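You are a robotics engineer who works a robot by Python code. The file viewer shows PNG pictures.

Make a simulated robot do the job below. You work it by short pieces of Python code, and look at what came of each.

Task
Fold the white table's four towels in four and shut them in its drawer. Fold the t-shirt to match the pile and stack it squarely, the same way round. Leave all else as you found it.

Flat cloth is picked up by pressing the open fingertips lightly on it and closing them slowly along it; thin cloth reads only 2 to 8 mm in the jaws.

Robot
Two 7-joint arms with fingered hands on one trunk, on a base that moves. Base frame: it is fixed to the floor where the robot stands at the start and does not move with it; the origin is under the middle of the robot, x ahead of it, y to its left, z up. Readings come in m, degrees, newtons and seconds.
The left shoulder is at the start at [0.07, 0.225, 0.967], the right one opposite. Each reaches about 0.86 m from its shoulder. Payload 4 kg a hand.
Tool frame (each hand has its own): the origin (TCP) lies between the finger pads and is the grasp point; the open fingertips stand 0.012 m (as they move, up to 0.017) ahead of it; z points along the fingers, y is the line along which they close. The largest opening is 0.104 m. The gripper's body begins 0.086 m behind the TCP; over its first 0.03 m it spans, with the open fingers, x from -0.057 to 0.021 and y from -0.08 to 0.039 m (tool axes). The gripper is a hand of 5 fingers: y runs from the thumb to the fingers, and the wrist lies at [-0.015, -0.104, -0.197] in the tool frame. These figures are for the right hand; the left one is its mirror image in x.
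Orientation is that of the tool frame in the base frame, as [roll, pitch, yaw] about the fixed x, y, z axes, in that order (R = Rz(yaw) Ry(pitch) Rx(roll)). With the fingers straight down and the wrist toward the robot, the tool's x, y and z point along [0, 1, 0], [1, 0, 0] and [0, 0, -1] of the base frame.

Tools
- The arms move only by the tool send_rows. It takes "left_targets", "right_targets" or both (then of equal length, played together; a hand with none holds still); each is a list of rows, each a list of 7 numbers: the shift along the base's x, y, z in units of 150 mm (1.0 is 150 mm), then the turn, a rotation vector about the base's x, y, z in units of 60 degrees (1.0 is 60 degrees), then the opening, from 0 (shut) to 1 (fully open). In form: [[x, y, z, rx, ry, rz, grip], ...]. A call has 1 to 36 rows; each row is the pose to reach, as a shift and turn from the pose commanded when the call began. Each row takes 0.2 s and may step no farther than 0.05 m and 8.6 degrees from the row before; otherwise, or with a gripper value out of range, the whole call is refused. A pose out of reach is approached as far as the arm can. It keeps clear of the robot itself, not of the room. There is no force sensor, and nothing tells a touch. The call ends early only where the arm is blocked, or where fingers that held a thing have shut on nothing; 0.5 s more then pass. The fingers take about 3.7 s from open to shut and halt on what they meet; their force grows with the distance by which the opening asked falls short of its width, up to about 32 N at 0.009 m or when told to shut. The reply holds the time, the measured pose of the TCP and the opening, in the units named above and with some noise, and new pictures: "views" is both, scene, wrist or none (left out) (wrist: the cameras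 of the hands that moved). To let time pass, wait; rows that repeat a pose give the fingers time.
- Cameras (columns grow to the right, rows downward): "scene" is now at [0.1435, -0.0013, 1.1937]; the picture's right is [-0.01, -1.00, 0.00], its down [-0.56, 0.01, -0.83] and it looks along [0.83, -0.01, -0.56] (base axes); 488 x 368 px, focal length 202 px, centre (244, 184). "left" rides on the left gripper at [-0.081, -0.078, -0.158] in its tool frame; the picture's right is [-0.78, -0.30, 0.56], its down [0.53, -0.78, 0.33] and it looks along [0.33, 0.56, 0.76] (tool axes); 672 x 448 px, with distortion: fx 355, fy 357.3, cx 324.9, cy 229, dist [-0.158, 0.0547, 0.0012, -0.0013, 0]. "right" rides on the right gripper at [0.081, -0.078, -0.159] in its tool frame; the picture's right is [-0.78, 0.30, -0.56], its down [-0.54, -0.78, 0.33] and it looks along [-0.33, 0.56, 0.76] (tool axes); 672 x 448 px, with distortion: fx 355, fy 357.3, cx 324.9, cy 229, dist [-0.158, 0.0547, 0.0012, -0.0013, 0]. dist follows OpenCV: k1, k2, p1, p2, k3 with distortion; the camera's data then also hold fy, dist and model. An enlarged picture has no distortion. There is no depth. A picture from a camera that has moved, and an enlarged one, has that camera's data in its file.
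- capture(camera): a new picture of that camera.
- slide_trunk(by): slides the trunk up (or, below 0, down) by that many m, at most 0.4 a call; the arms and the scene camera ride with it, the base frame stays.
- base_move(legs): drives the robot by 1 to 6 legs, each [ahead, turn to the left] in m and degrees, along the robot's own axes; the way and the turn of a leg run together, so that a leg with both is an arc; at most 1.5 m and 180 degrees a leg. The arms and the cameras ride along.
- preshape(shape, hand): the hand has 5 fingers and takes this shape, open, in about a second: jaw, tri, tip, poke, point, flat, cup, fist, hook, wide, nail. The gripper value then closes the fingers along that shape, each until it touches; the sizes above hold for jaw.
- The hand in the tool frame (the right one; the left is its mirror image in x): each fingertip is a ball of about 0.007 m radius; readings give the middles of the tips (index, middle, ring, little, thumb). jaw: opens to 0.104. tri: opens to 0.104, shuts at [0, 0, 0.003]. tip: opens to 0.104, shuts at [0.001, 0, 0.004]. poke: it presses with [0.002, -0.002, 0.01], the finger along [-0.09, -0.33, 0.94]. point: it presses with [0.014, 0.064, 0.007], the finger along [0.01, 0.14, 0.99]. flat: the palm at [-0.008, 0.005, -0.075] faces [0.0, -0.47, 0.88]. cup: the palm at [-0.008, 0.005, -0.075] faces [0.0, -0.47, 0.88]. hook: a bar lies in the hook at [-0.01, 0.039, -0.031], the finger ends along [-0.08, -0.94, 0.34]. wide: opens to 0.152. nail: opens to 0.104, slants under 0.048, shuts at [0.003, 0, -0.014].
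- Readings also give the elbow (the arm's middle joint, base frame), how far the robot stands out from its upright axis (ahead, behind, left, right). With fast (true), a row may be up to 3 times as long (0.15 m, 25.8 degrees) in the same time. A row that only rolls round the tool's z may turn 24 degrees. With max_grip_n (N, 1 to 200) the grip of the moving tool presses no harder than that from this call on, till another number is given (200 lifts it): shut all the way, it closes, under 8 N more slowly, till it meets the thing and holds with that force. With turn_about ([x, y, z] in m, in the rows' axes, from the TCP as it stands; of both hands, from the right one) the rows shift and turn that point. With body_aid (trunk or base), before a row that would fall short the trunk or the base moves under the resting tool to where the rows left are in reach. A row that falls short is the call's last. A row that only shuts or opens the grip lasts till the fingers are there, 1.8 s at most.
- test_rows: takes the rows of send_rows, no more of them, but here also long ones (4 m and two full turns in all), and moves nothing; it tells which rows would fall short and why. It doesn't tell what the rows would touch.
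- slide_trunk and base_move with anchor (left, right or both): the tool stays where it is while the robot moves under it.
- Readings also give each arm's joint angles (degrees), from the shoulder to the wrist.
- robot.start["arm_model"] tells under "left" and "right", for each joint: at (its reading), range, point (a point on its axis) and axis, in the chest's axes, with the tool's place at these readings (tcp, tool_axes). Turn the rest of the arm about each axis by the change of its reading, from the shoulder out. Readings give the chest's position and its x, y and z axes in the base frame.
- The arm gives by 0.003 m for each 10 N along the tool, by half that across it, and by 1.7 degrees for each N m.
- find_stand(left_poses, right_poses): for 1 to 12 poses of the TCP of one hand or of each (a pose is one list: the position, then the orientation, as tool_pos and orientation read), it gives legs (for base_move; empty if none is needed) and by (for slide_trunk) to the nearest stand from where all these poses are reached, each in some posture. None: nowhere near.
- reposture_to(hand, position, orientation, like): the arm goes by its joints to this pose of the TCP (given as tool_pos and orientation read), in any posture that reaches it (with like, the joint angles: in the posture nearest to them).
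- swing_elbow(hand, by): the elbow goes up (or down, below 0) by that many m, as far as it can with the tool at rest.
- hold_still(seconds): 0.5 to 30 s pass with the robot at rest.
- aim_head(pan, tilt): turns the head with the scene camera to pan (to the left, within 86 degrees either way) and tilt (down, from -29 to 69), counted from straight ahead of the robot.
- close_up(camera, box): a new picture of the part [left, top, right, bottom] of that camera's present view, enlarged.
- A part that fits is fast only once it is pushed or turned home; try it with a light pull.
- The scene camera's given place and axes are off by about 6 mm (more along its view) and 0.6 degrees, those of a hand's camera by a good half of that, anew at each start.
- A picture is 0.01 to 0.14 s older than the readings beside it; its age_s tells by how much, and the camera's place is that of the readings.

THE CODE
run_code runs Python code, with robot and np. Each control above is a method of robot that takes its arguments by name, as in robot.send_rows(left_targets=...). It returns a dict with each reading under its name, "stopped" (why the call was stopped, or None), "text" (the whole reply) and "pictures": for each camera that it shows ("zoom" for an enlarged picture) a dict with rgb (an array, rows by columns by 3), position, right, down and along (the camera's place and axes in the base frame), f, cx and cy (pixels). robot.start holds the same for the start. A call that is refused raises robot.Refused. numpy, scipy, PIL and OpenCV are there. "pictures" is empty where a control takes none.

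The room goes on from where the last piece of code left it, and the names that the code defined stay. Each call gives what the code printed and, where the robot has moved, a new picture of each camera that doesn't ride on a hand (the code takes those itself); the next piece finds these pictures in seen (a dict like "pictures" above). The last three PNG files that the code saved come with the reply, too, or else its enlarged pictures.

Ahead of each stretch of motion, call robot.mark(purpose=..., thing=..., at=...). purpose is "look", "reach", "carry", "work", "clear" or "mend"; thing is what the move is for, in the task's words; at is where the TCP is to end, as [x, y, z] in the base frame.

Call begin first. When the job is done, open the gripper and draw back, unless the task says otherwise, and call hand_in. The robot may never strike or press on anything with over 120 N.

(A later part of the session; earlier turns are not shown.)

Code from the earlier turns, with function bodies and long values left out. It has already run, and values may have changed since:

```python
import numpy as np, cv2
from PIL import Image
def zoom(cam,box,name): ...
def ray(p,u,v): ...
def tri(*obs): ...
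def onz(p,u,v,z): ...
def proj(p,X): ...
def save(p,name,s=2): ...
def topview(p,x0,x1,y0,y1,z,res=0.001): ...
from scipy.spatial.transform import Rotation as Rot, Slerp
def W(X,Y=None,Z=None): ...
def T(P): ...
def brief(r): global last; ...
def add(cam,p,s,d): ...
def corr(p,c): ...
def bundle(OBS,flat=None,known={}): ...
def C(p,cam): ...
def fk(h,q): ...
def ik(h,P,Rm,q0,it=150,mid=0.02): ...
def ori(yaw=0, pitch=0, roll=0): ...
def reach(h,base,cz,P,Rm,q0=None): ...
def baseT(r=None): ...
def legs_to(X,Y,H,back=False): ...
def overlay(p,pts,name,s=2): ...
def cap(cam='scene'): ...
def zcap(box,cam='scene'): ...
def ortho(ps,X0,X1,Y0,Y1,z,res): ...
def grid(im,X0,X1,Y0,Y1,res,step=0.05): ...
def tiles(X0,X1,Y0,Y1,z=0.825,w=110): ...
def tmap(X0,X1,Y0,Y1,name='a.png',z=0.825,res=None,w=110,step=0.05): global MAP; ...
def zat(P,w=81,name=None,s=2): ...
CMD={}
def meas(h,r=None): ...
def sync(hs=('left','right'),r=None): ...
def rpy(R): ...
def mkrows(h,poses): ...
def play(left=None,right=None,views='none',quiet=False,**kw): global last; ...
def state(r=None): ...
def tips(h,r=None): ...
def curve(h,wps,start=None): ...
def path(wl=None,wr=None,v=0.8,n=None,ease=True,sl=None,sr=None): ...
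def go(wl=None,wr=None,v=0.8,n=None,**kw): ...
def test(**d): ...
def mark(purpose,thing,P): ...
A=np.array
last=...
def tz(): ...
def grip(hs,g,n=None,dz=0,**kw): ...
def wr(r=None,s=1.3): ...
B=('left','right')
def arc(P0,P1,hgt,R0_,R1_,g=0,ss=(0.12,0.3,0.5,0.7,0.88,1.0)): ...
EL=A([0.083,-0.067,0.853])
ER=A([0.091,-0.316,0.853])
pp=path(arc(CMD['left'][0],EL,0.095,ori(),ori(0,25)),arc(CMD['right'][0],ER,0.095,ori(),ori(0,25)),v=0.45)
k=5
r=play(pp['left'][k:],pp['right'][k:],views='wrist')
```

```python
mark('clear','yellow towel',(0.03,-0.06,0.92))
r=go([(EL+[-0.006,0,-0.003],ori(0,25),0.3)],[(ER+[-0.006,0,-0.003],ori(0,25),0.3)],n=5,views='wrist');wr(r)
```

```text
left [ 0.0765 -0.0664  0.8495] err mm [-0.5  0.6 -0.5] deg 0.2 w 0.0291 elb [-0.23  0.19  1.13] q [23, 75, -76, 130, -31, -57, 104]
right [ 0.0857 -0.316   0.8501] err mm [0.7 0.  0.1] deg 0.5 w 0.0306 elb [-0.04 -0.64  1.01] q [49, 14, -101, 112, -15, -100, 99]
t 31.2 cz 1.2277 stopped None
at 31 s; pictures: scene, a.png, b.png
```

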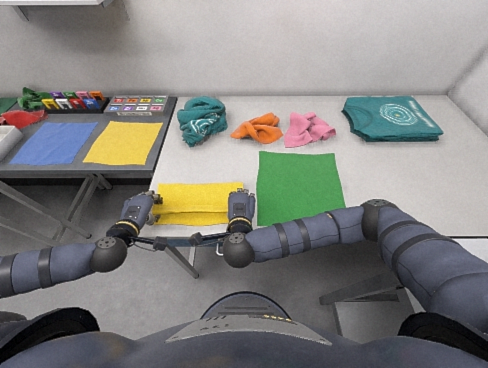

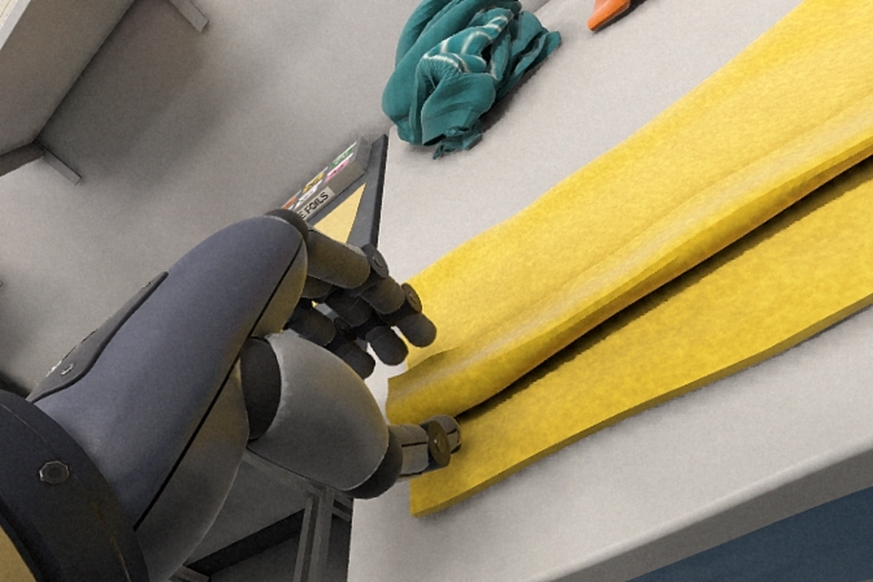

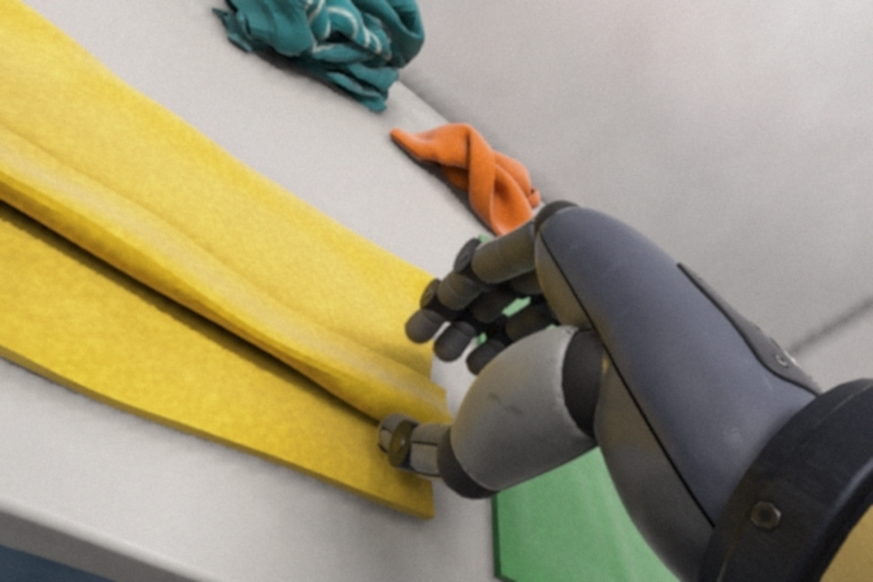

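```python
m=tmap(-0.03,0.25,-0.40,0.0,'c.png',z=0.835)
print(tips('left'),tips('right'))
def chk(h,P,R):
    q,e,el=reach(h,baseT(),last['chest position'][2],P,R,last[h+'_joint angles']);print(h,np.round(P,3),round(e,3),q.round(0),(el+[*baseT()[:2],last['chest position'][2]]).round(2))
for p in (10,0,-10):
    for x in (0.09,0.02): chk('right',(x,-0.31,0.84),ori(0,p));chk('left',(x,-0.066,0.84),ori(0,p))
ZL=zcap([330,200,530,334],'left');save(ZL,'a.png',1.3)
ZR=zcap([200,220,400,354],'right');save(ZR,'b.png',1.3)
```

```text
[[ 0.0986 -0.0722  0.8551]
 [ 0.0995 -0.0563  0.8554]
 [ 0.0973 -0.0394  0.8595]
 [ 0.0935 -0.0234  0.8703]
 [ 0.0569 -0.0662  0.8369]] [[ 0.1073 -0.3094  0.8561]
 [ 0.1085 -0.3269  0.856 ]
 [ 0.1056 -0.3433  0.8591]
 [ 0.1035 -0.3594  0.8706]
 [ 0.0651 -0.3154  0.8374]]
right [ 0.09 -0.31  0.84] 0.0 [ 50.  14. -93. 110.   3. -95.  93.] [-0.03 -0.63  1.02]
left [ 0.09  -0.066  0.84 ] 0.0 [ 33.  73. -74. 127.   2. -54.  85.] [-0.21  0.19  1.13]
right [ 0.02 -0.31  0.84] 0.0 [  45.   13.  -97.  118.   -3. -105.   96.] [-0.05 -0.63  1.  ]
left [ 0.02  -0.066  0.84 ] 0.0 [ 25.  79. -77. 137. -11. -57.  94.] [-0.24  0.2   1.16]
right [ 0.09 -0.31  0.84] 0.0 [ 51.  14. -87. 108.  15. -94.  88.] [-0.02 -0.63  1.03]
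left [ 0.09  -0.066  0.84 ] 0.0 [ 40.  71. -74. 125.  22. -57.  73.] [-0.2   0.19  1.14]
right [ 0.02 -0.31  0.84] 0.0 [  46.   13.  -90.  117.    9. -103.   92.] [-0.04 -0.63  1.  ]
left [ 0.02  -0.066  0.84 ] 0.0 [ 32.  79. -75. 135.  11. -58.  82.] [-0.23  0.2   1.16]
right [ 0.09 -0.31  0.84] 0.0 [ 52.  14. -82. 104.  27. -93.  83.] [-0.02 -0.63  1.03]
left [ 0.09  -0.066  0.84 ] 0.0 [ 46.  69. -74. 120.  39. -61.  62.] [-0.18  0.18  1.14]
right [ 0.02 -0.31  0.84] 0.0 [  47.   14.  -85.  114.   21. -102.   89.] [-0.04 -0.63  1.01]
left [ 0.02  -0.066  0.84 ] 0.0 [ 38.  76. -74. 132.  30. -61.  70.] [-0.21  0.19  1.15]
at 31 s; pictures: c.png, a.png, b.png
```

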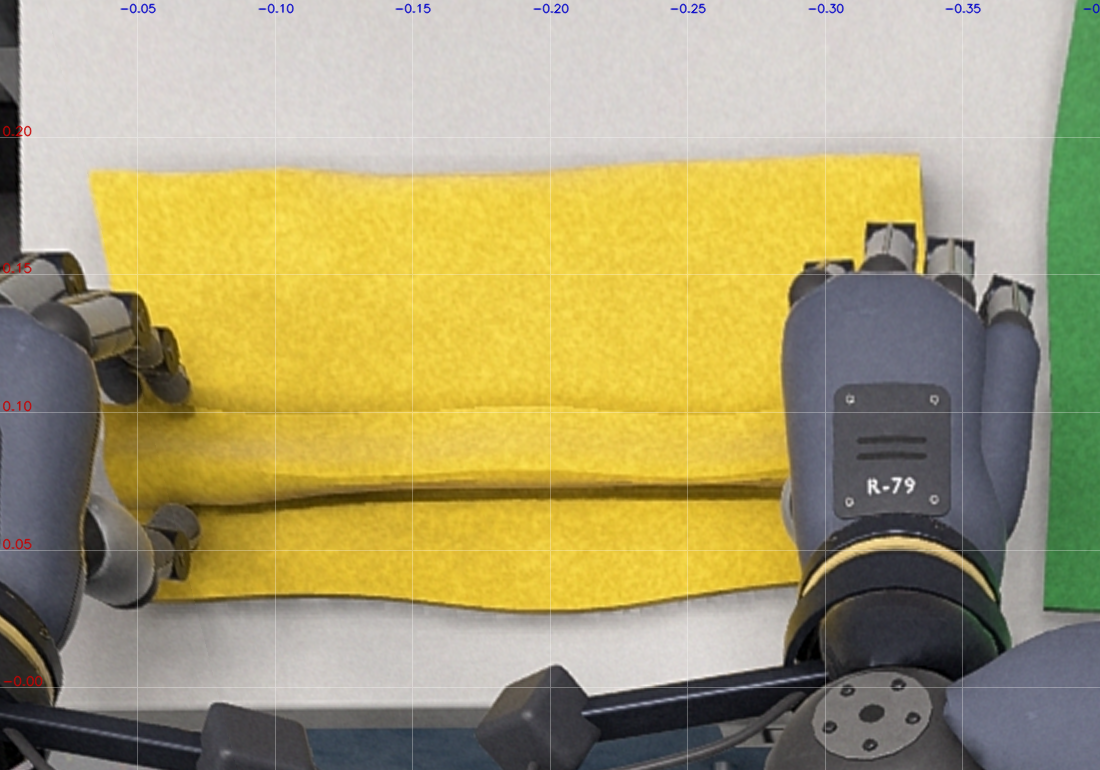

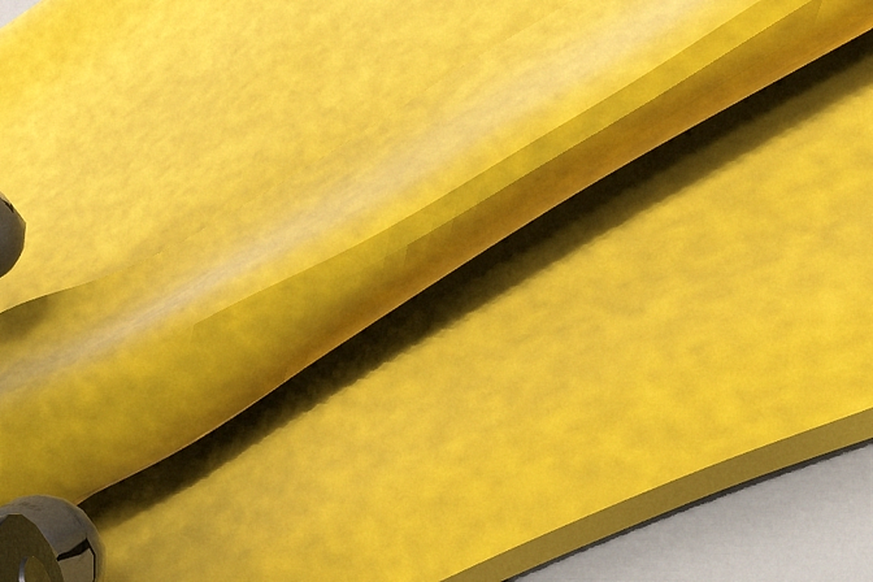

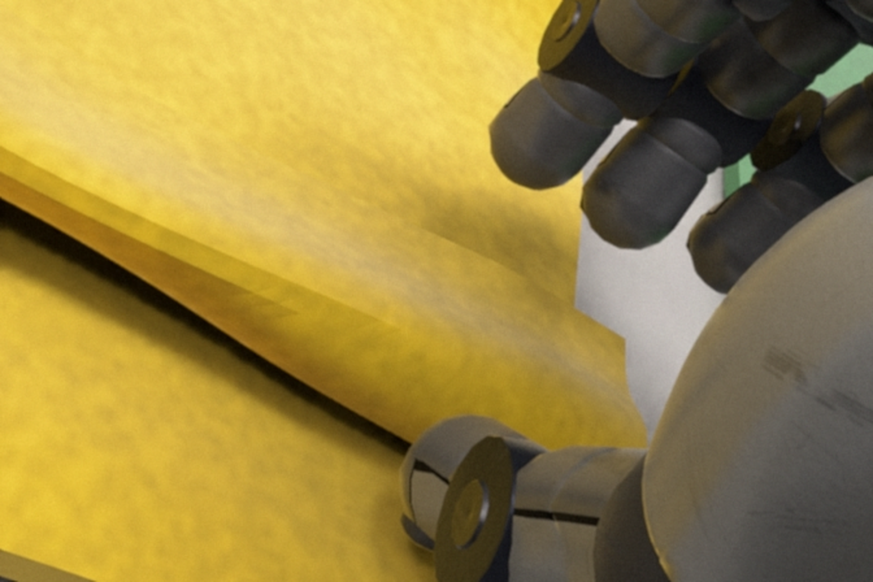

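```python
mark('work','yellow towel',(0.005,-0.066,0.845))
def sw(y,dx=0): return [(A([0.084+dx,y,0.849]),ori(0,8),0.42),(A([0.086+dx,y,0.843]),ori(0,-5),0.42)]
r=go(sw(-0.069),sw(-0.313,0.005),v=0.6,quiet=True)
r=go([(A([0.045,-0.069,0.8435]),ori(0,-5),0.42),(A([0.008,-0.069,0.845]),ori(0,-5),0.42)],[(A([0.05,-0.313,0.8435]),ori(0,-5),0.42),(A([0.013,-0.313,0.845]),ori(0,-5),0.42)],n=7,views='wrist');wr(r)
m=tmap(-0.03,0.25,-0.40,0.0,'c.png',z=0.83)
```

```text
left [ 0.0078 -0.0688  0.8451] err mm [-0.2  0.2  0.1] deg 0.1 w 0.0413 elb [-0.22  0.2   1.16] q [36, 79, -77, 137, 19, -60, 78]
right [ 0.0131 -0.3125  0.8459] err mm [0.1 0.5 0.9] deg 0.3 w 0.0425 elb [-0.04 -0.63  1.01] q [47, 14, -88, 118, 16, -104, 92]
t 34.7 cz 1.2276 stopped None
at 35 s; pictures: scene, a.png, b.png, c.png
```

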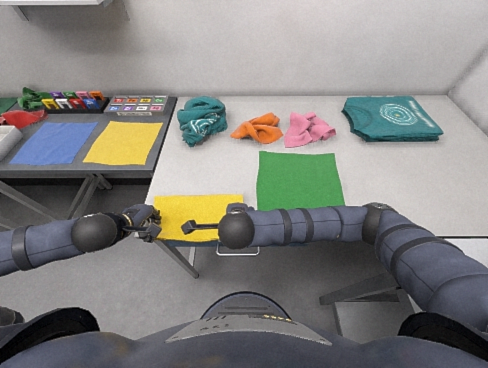

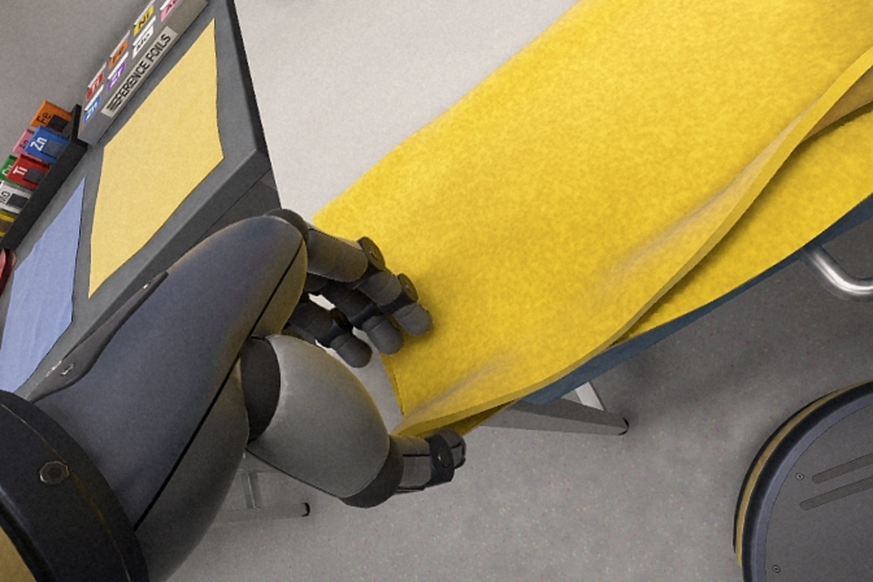

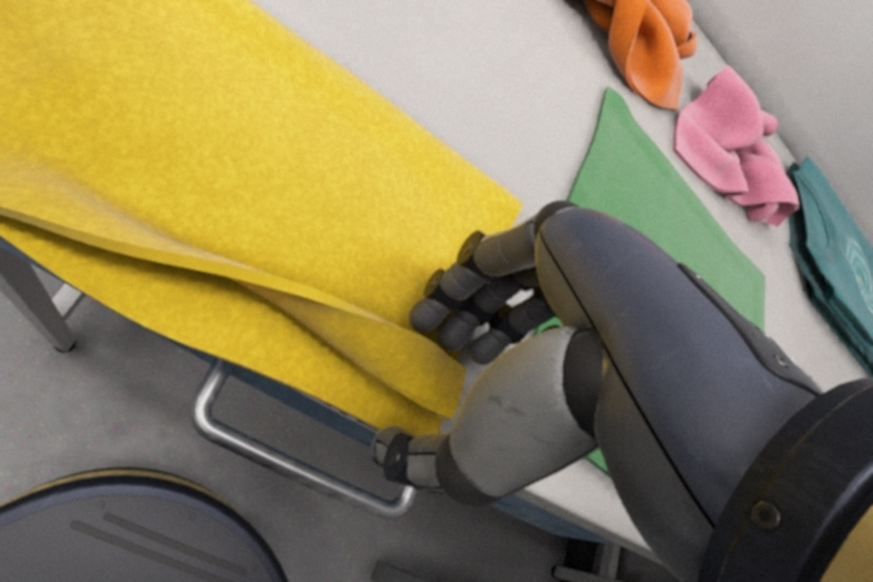

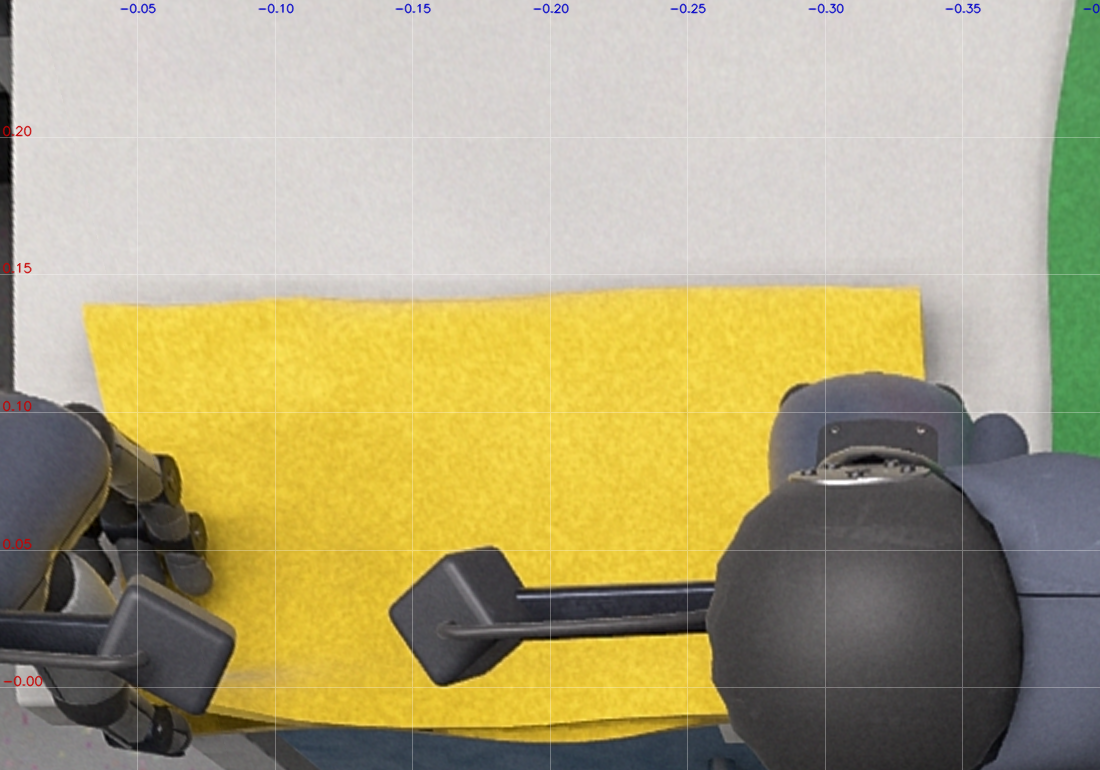

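```python
print(tips('left'),tips('right'))
Lc=cap('left');Rc=cap('right')
ZL=zcap([280,150,672,410],'left');save(ZL,'a.png',1.3)
ZR=zcap([130,170,430,370],'right');save(ZR,'b.png',1.3)
im=np.vstack([grid(ortho([p],-0.06,0.18,-0.40,0.0,0.83,0.0005),-0.06,0.18,-0.4,0,0.0005) for p in (Lc,Rc)]);Image.fromarray(im).save('c.png')
```

```text
[[ 0.0369 -0.075   0.8385]
 [ 0.036  -0.0577  0.838 ]
 [ 0.0371 -0.0413  0.8427]
 [ 0.0393 -0.0258  0.8544]
 [-0.0214 -0.0689  0.845 ]] [[ 0.041  -0.3068  0.8395]
 [ 0.0417 -0.3237  0.8394]
 [ 0.0415 -0.3392  0.8438]
 [ 0.0443 -0.3542  0.8548]
 [-0.0175 -0.3122  0.8459]]
at 35 s; pictures: a.png, b.png, c.png
```

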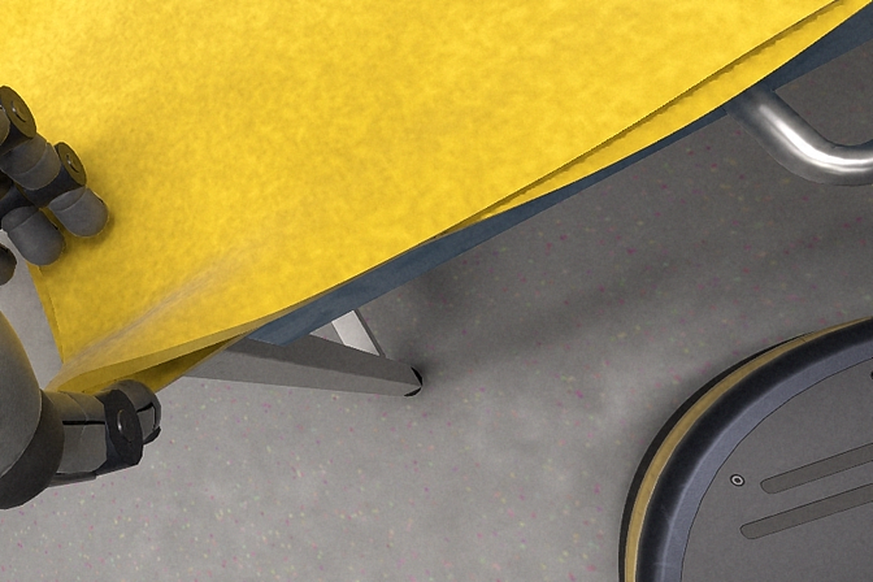

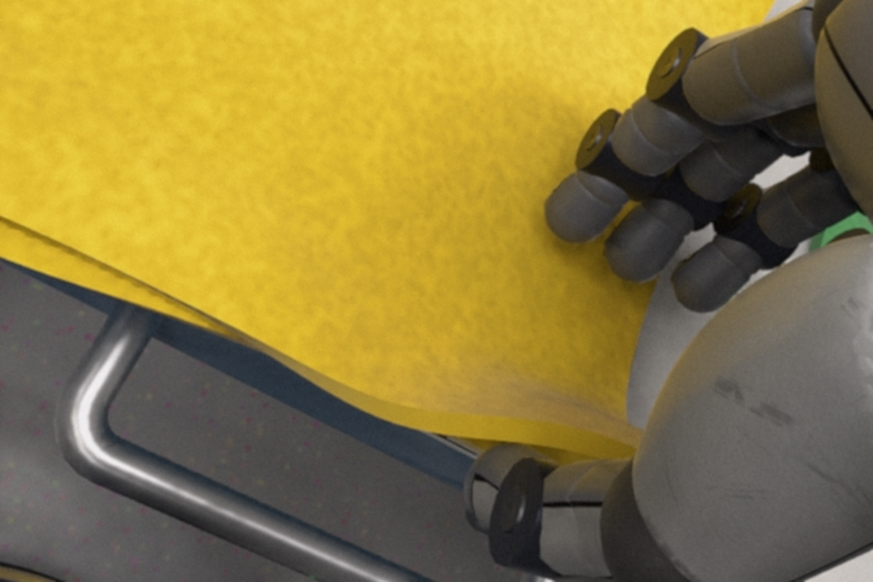

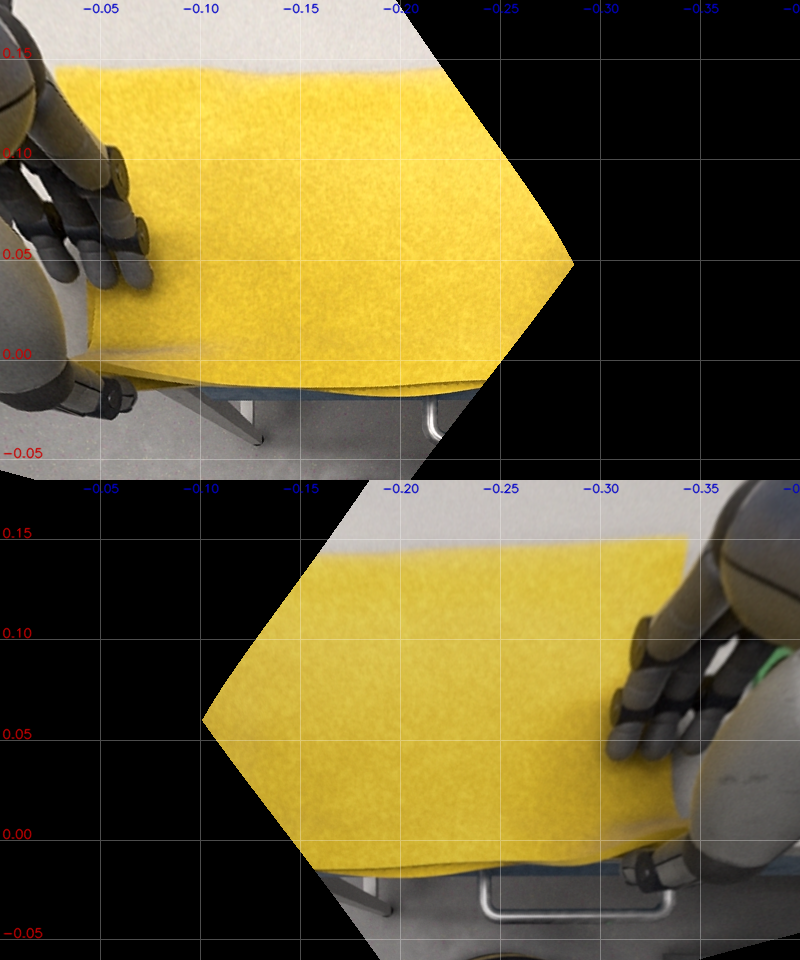

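```python
mark('reach','yellow towel',(0.066,-0.33,0.89))
wl=[(A([-0.004,-0.069,0.852]),ori(0,-5),0.42),(A([0.0,-0.06,0.90]),ori(0,-3),0.42),(A([0.10,0.0,0.97]),ori(0,0),0.35),(A([0.20,0.07,1.0]),ori(0,0),0.3)]
wr_=[(A([0.0,-0.313,0.853]),ori(0,-5),0.42),(A([0.005,-0.32,0.895]),ori(12,-3),0.42),(A([0.04,-0.335,0.90]),ori(55,3),0.35),(A([0.064,-0.335,0.88]),ori(90,8),0.3)]
pp=path(wl,wr_,v=0.9);test(**pp)
r=play(**pp,views='wrist');wr(r)
m=tmap(-0.05,0.25,-0.42,0.0,'c.png',z=0.828)
```

```text
left hand would fall short: row 3 (row 3: joint 4 at its end (1 is at the shoulder); short by 0.019 m and 1.0 degrees; another posture of the arm reaches the last pose; with body_aid the robot looks for a place from which the rows are in reach)
left fingertips at the last pose, as now bent (base frame): [[0.805, 0.401, 0.996], [0.801, 0.417, 0.996], [0.796, 0.432, 1.0], [0.793, 0.448, 1.012], [0.748, 0.39, 0.997]]
right fingertips at the last pose, as now bent (base frame): [[0.748, -0.003, 0.88], [0.764, 0.002, 0.88], [0.78, 0.006, 0.884], [0.794, 0.011, 0.896], [0.77, -0.057, 0.873]]
left [ 0.0007 -0.0601  0.8945] err mm [-199.3 -130.1 -105.5] deg 3.4 w 0.0413 elb [-0.24  0.21  1.2 ] q [39, 86, -74, 144, 25, -61, 76]
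right [ 0.0083 -0.3226  0.8964] err mm [-55.7  12.4  16.4] deg 73.8 w 0.0425 elb [-0.02 -0.67  1.04] q [54, 20, -88, 128, 22, -98, 81]
t 36.3 cz 1.2272 stopped None
at 36 s; pictures: scene, a.png, b.png, c.png
```

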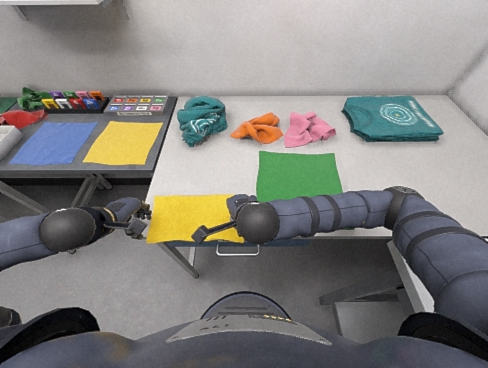

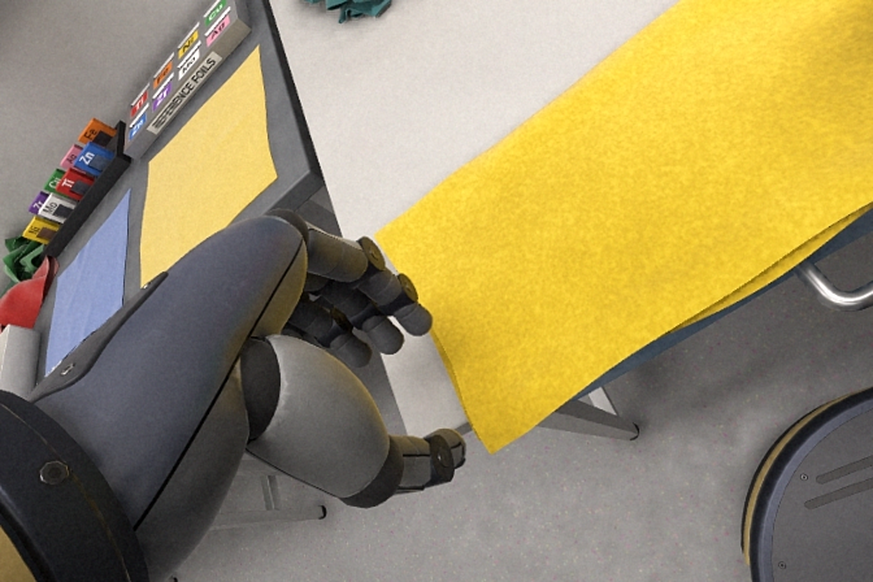

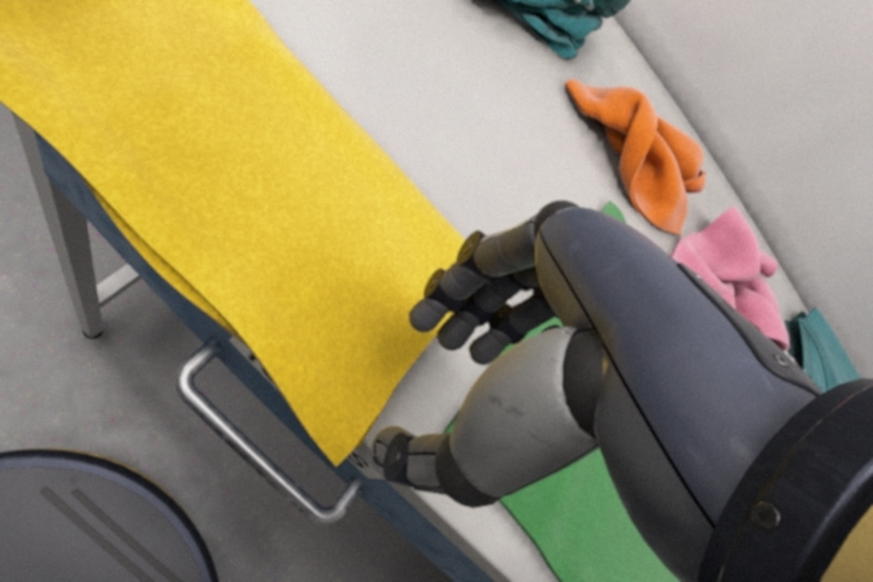

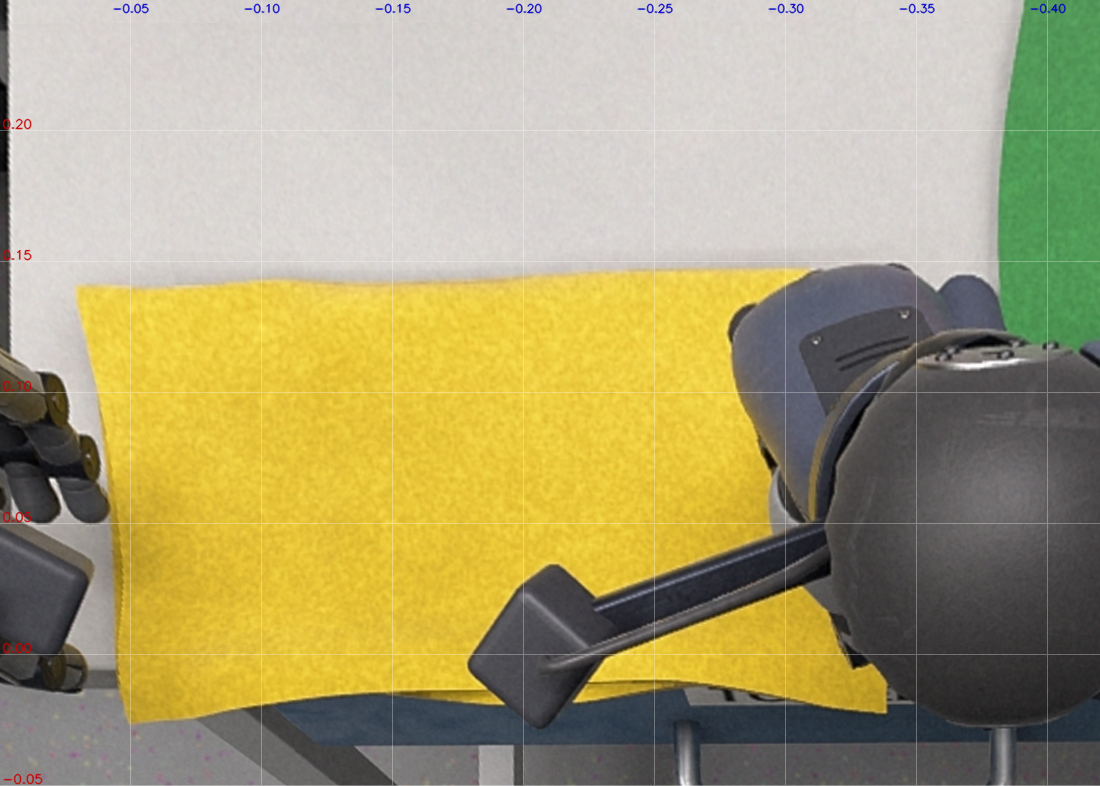

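```python
print(r['text'][:400]);print([k for k in r.keys()])
sync();CMD['left']=CMD['left'][:2]+(0.42,);CMD['right']=CMD['right'][:2]+(0.42,)
def test(quiet=False,**d):
    d={h:p for h,p in d.items() if p}
    n=max(len(p) for p in d.values());st=int(np.ceil(n/36))
    a={h+'_targets':[[float(x) for x in row] for row in mkrows(h,(list(p)+[p[-1]]*(n-len(p)))[::-1][::st][::-1])] for h,p in d.items()}
    t=robot.test_rows(**a)['text'];ok='every row is in reach' in t and 'fall short' not in t
    if not ok and not quiet: print('\n'.join(l for l in t.split('\n') if 'fingertips' not in l))
    return ok
_play=play
def play(left=None,right=None,force=False,quiet=False,**kw):
    if not force and not test(left=left,right=right): raise RuntimeError('not in reach; nothing moved')
    r=_play(left,right,quiet=quiet,**kw)
    bad=[h for h in B if np.linalg.norm(meas(h)[0]-CMD[h][0])>0.012 or np.degrees(Rot.from_matrix(meas(h)[1]@CMD[h][1].T).magnitude())>5]
    if bad or r['stopped']:
        print('OFF',bad,r['text'][:300]);state();sync(bad);raise RuntimeError('fell short')
    return r
wl=[(A([0.08,-0.02,0.93]),ori(0,0),0.38),(A([0.20,0.07,1.0]),ori(0,0),0.3)]
wr_=[(A([0.04,-0.335,0.895]),ori(55,3),0.35),(A([0.064,-0.325,0.875]),ori(90,8),0.3)]
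r=go(wl,wr_,v=0.9,views='wrist');wr(r)
m=tmap(-0.05,0.25,-0.42,0.0,'c.png',z=0.828)
```

```text
time: 36.3
left_tool_pos: [0.6226, 0.2161, 0.8945]
left_orientation: [-176.6, -0.1, 106.6]
left_gripper_width: 0.0413
left_shape: jaw
left_fingertips: [[-0.0062, 0.0296, 0.0041], [0.0111, 0.0287, 0.0047], [0.0275, 0.0294, -0.0001], [0.043, 0.0306, -0.0119], [-0.0001, -0.0291, 0.0026]]
left_joint angles: [39.3, 86.3, -74.2, 143.9, 24.8, -60.6, 76.2]
left_elbow: [0.312, 0.401, 1.2]
left hand out of 
['stopped', 'text', 'time', 'left_tool_pos', 'left_orientation', 'left_gripper_width', 'left_shape', 'left_fingertips', 'left_joint angles', 'left_elbow', 'left hand out of reach, approached as far as the arm can', 'right_tool_pos', 'right_orientation', 'right_gripper_width', 'right_shape', 'right_fingertips', 'right_joint angles', 'right_elbow', "left joints allow a turn about the tool's z of", "right joints allow a turn about the tool's z of", 'trunk travel left (down, up)', 'robot x, y, heading', 'stands out', 'chest position', 'chest axes', 'head pan, tilt', 'pictures']
left [0.1999 0.0691 1.0001] err mm [-0.1 -0.9  0.1] deg 0.2 w 0.0319 elb [-0.19  0.2   1.19] q [60, 78, -61, 104, 67, -58, 30]
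right [ 0.0636 -0.3246  0.8751] err mm [-0.4  0.4  0.1] deg 0.4 w 0.0319 elb [-0.01 -0.74  1.15] q [75, 34, -103, 107, 88, -30, -24]
t 38.8 cz 1.2279 stopped None
at 39 s; pictures: scene, a.png, b.png, c.png
```

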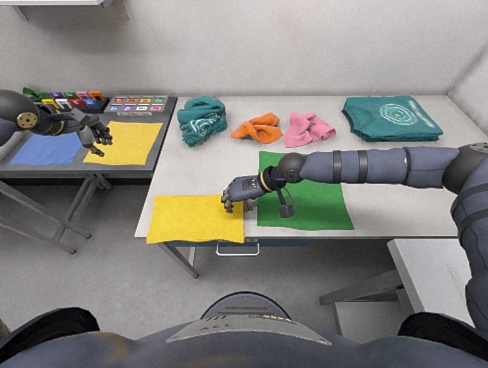

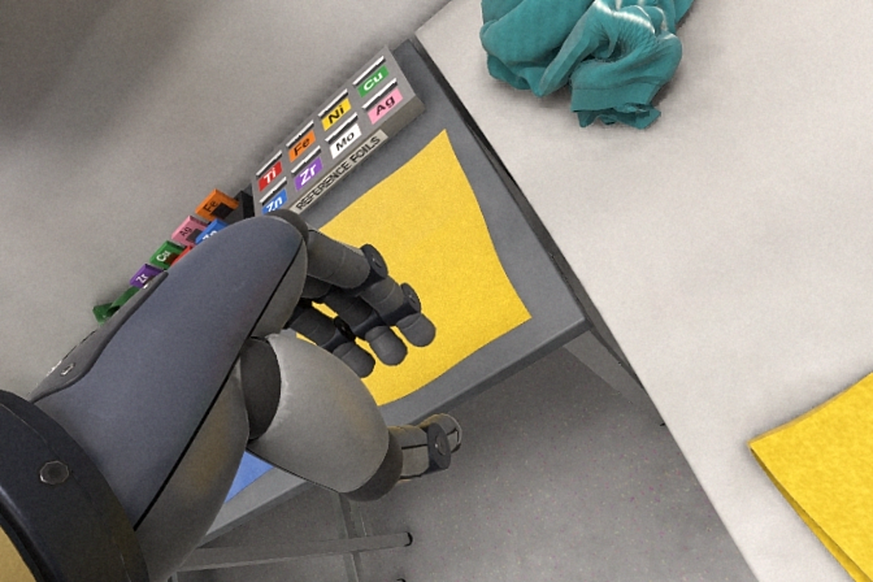

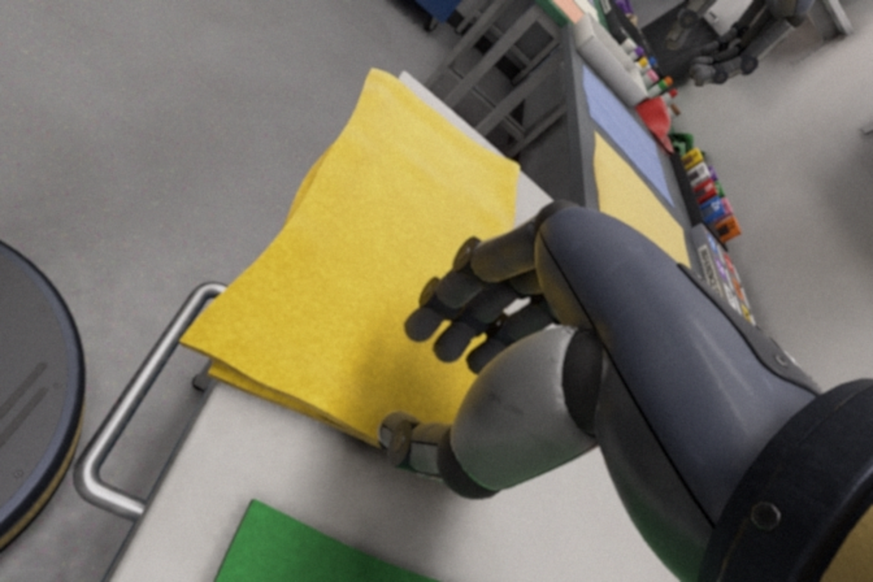

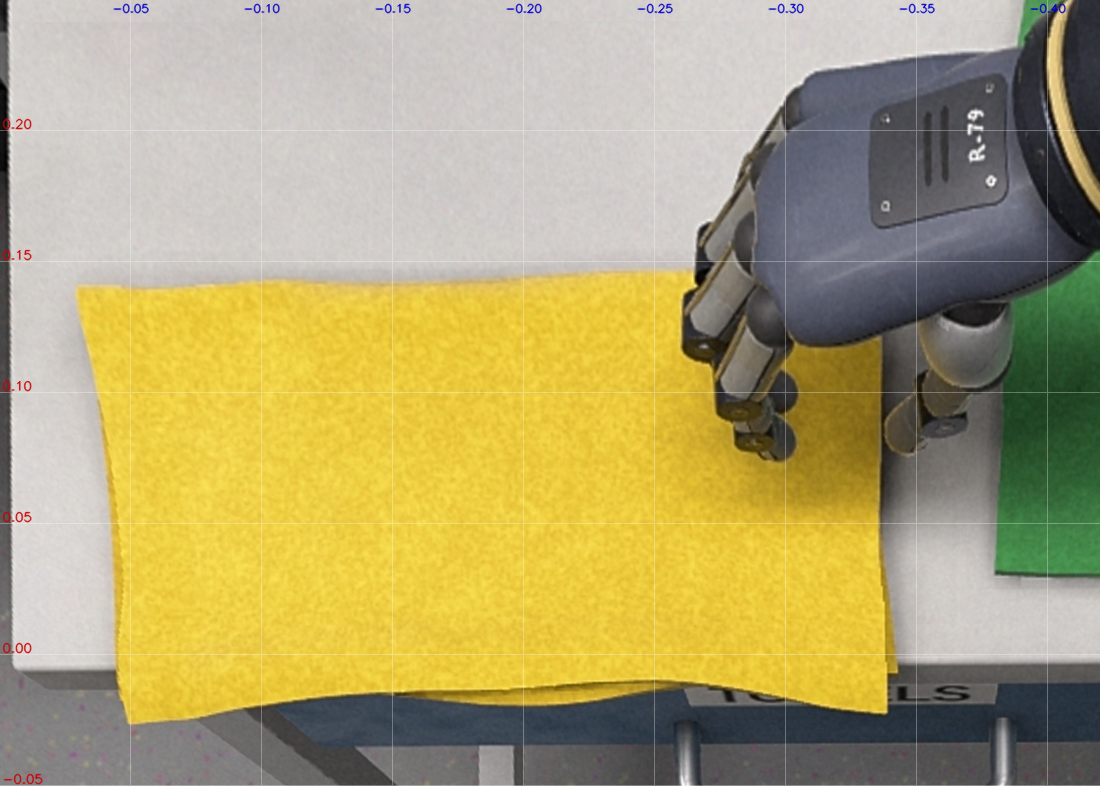

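```python
P=A([0.066,-0.3215,0.8335]);mark('reach','yellow towel',P)
r=go(None,[(P,ori(90,11),0.3)],n=4);print(tips('right')[[0,1,4]])
r=grip(['right'],0,n=6,dz=0.001,views='wrist');print(tips('right')[[0,1,4]]);wr(r)
zat(P,50,'c.png');
```

```text
left [0.1992 0.0689 1.0006] err mm [-0.8 -1.1  0.6] deg 0.2 w 0.0319 elb [-0.19  0.2   1.19] q [60, 78, -61, 104, 67, -58, 30]
right [ 0.0661 -0.3218  0.8364] err mm [ 0.1 -0.3  2.9] deg 0.3 w 0.0324 elb [-0.01 -0.74  1.12] q [68, 33, -102, 102, 92, -27, -34]
t 39.9 cz 1.2281 stopped None
[[ 0.06   -0.2981  0.8368]
 [ 0.0769 -0.3001  0.8355]
 [ 0.0659 -0.3432  0.8294]]
left [0.1997 0.0692 1.    ] err mm [-0.3 -0.8  0. ] deg 0.1 w 0.0319 elb [-0.19  0.2   1.19] q [60, 78, -61, 104, 67, -58, 30]
right [ 0.0661 -0.3209  0.8354] err mm [0.1 0.6 0.9] deg 0.4 w 0.0096 elb [-0.02 -0.74  1.12] q [68, 33, -102, 102, 92, -26, -34]
t 42.0 cz 1.2279 stopped None
[[ 0.0655 -0.3091  0.8347]
 [ 0.0771 -0.3095  0.8345]
 [ 0.0653 -0.3237  0.8365]]
at 42 s; pictures: scene, b.png, c.png
```

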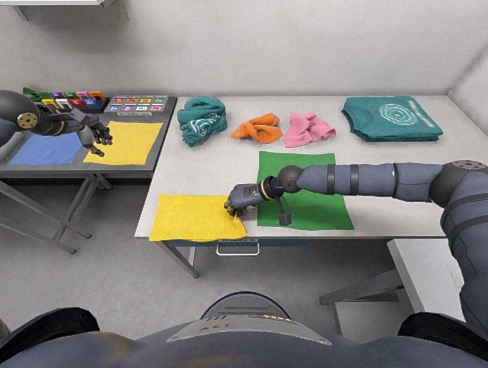

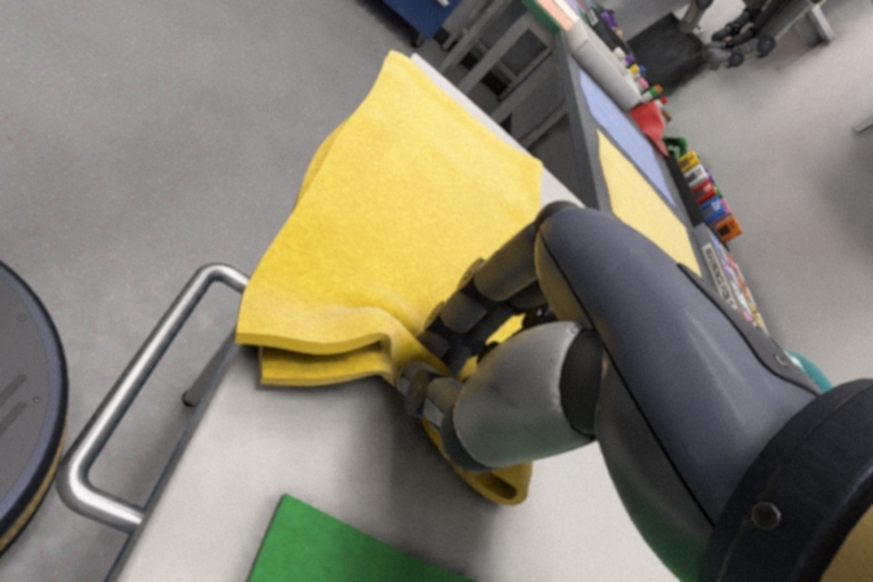

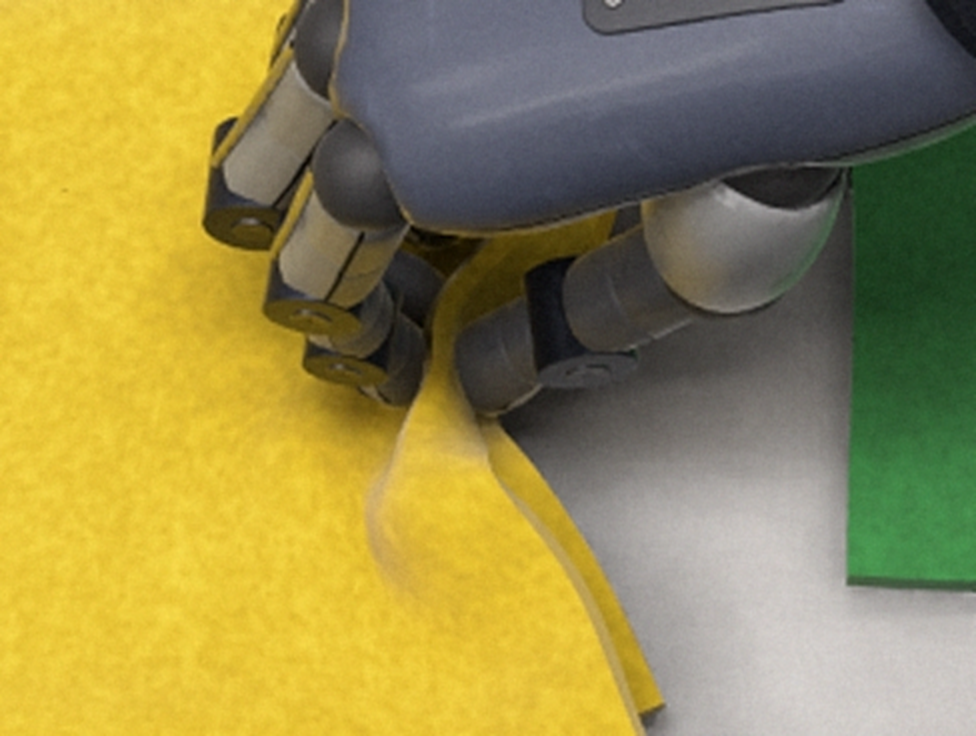

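```python
def seg(m,col,tol=None):
    hsv=cv2.cvtColor(m['im'],cv2.COLOR_RGB2HSV).astype(int);h,s,v=hsv[...,0],hsv[...,1],hsv[...,2]
    lo,hi,sm={'y':(19,32,120),'g':(52,76,70),'o':(4,16,130),'p':(158,178,55),'t':(82,98,70)}[col]
    k=((h>=lo)&(h<=hi)&(s>sm)&(v>35)).astype(np.uint8);k=cv2.morphologyEx(k,cv2.MORPH_OPEN,np.ones((3,3)))
    n,lab,st,_=cv2.connectedComponentsWithStats(k);return lab==1+np.argmax(st[1:,4])
def edgesY(m,col,xs):
    k=seg(m,col)
    for x in xs:
        i=np.where(k[int((m['X1']-x)/m['res'])])[0]
        if len(i): print('X',x,'Y %.4f .. %.4f'%(m['Y1']-i[0]*m['res'],m['Y1']-(i[-1]+1)*m['res']))
def edgesX(m,col,ys):
    k=seg(m,col)
    for y in ys:
        i=np.where(k[:,int((m['Y1']-y)/m['res'])])[0]
        if len(i): print('Y',y,'X %.4f .. %.4f'%(m['X1']-(i[-1]+1)*m['res'],m['X1']-i[0]*m['res']))
m=tmap(-0.05,0.25,-0.42,0.0,'c.png',z=0.828);edgesY(m,'y',[0.0,0.03,0.066,0.1,0.13])
E=A([0.064,-0.082,0.858]);mark('work','yellow towel',E)
pp=path(None,arc(CMD['right'][0],E,0.10,ori(90,11),ori(90,5)),v=0.45);print(len(pp['right']))
k=5
r=play(None,pp['right'][:k],views='wrist');wr(r);zat(CMD['right'][0]-[0,0,0.03],90,'c.png');
```

```text
X 0.0 Y -0.0519 .. -0.3478
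X 0.03 Y -0.0531 .. -0.3417
X 0.066 Y -0.0527 .. -0.3165
X 0.1 Y -0.0508 .. -0.2898
X 0.13 Y -0.0466 .. -0.2837
15
left [0.2    0.0696 0.9997] err mm [ 0.  -0.4 -0.3] deg 0.1 w 0.0319 elb [-0.19  0.2   1.19] q [60, 78, -61, 104, 67, -58, 30]
right [ 0.0652 -0.2598  0.9216] err mm [-0.3  1.   0.2] deg 0.3 w 0.0017 elb [ 0.02 -0.69  1.16] q [79, 25, -100, 106, 85, -33, -12]
t 43.6 cz 1.228 stopped None
at 44 s; pictures: scene, b.png, c.png
```

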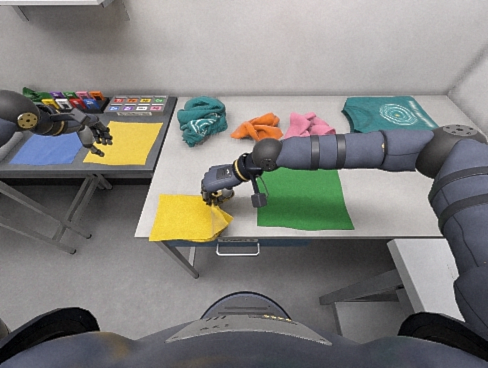

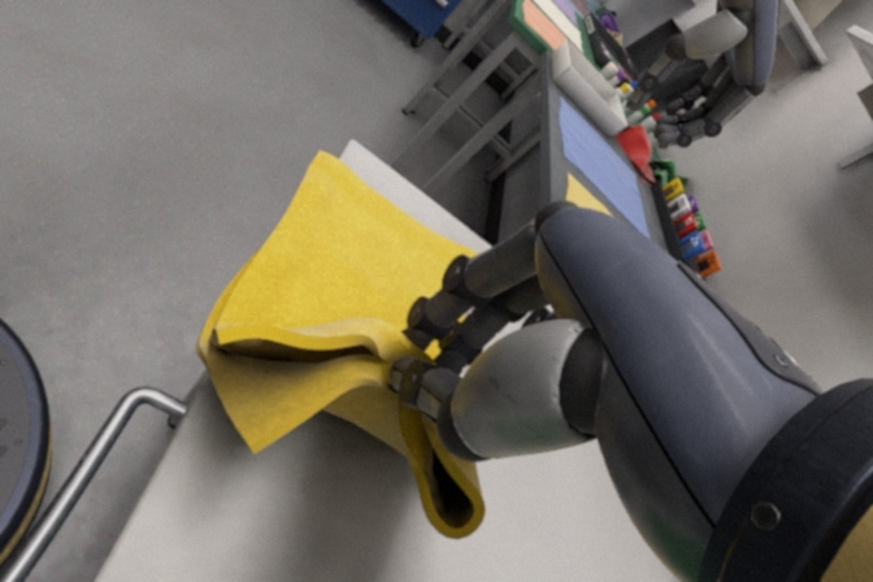

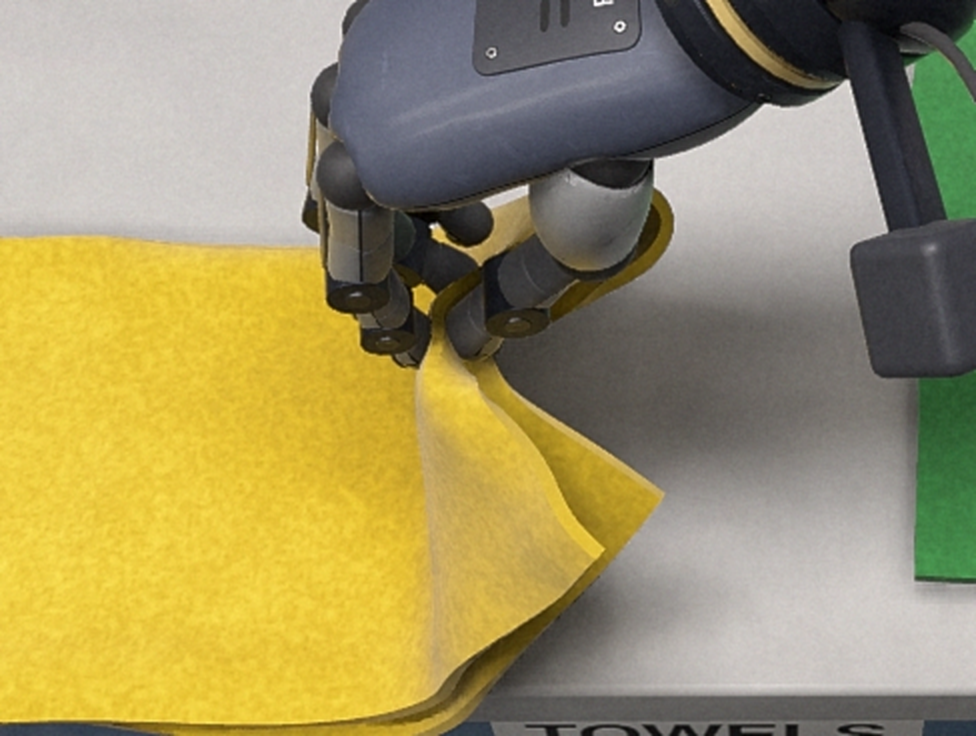

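```python
r=play(None,pp['right'][k:],views='wrist');wr(r)
m=tmap(-0.05,0.2,-0.3,0.02,'c.png',z=0.835)
```

```text
left [0.2    0.0691 1.    ] err mm [-0.  -0.9  0. ] deg 0.1 w 0.0319 elb [-0.19  0.2   1.19] q [60, 78, -61, 104, 67, -58, 30]
right [ 0.0645 -0.0813  0.8583] err mm [0.5 0.7 0.3] deg 0.5 w 0.0 elb [ 0.01 -0.5   1.09] q [65, -9, -94, 71, 75, -41, -13]
t 46.5 cz 1.228 stopped None
at 47 s; pictures: scene, b.png, c.png
```

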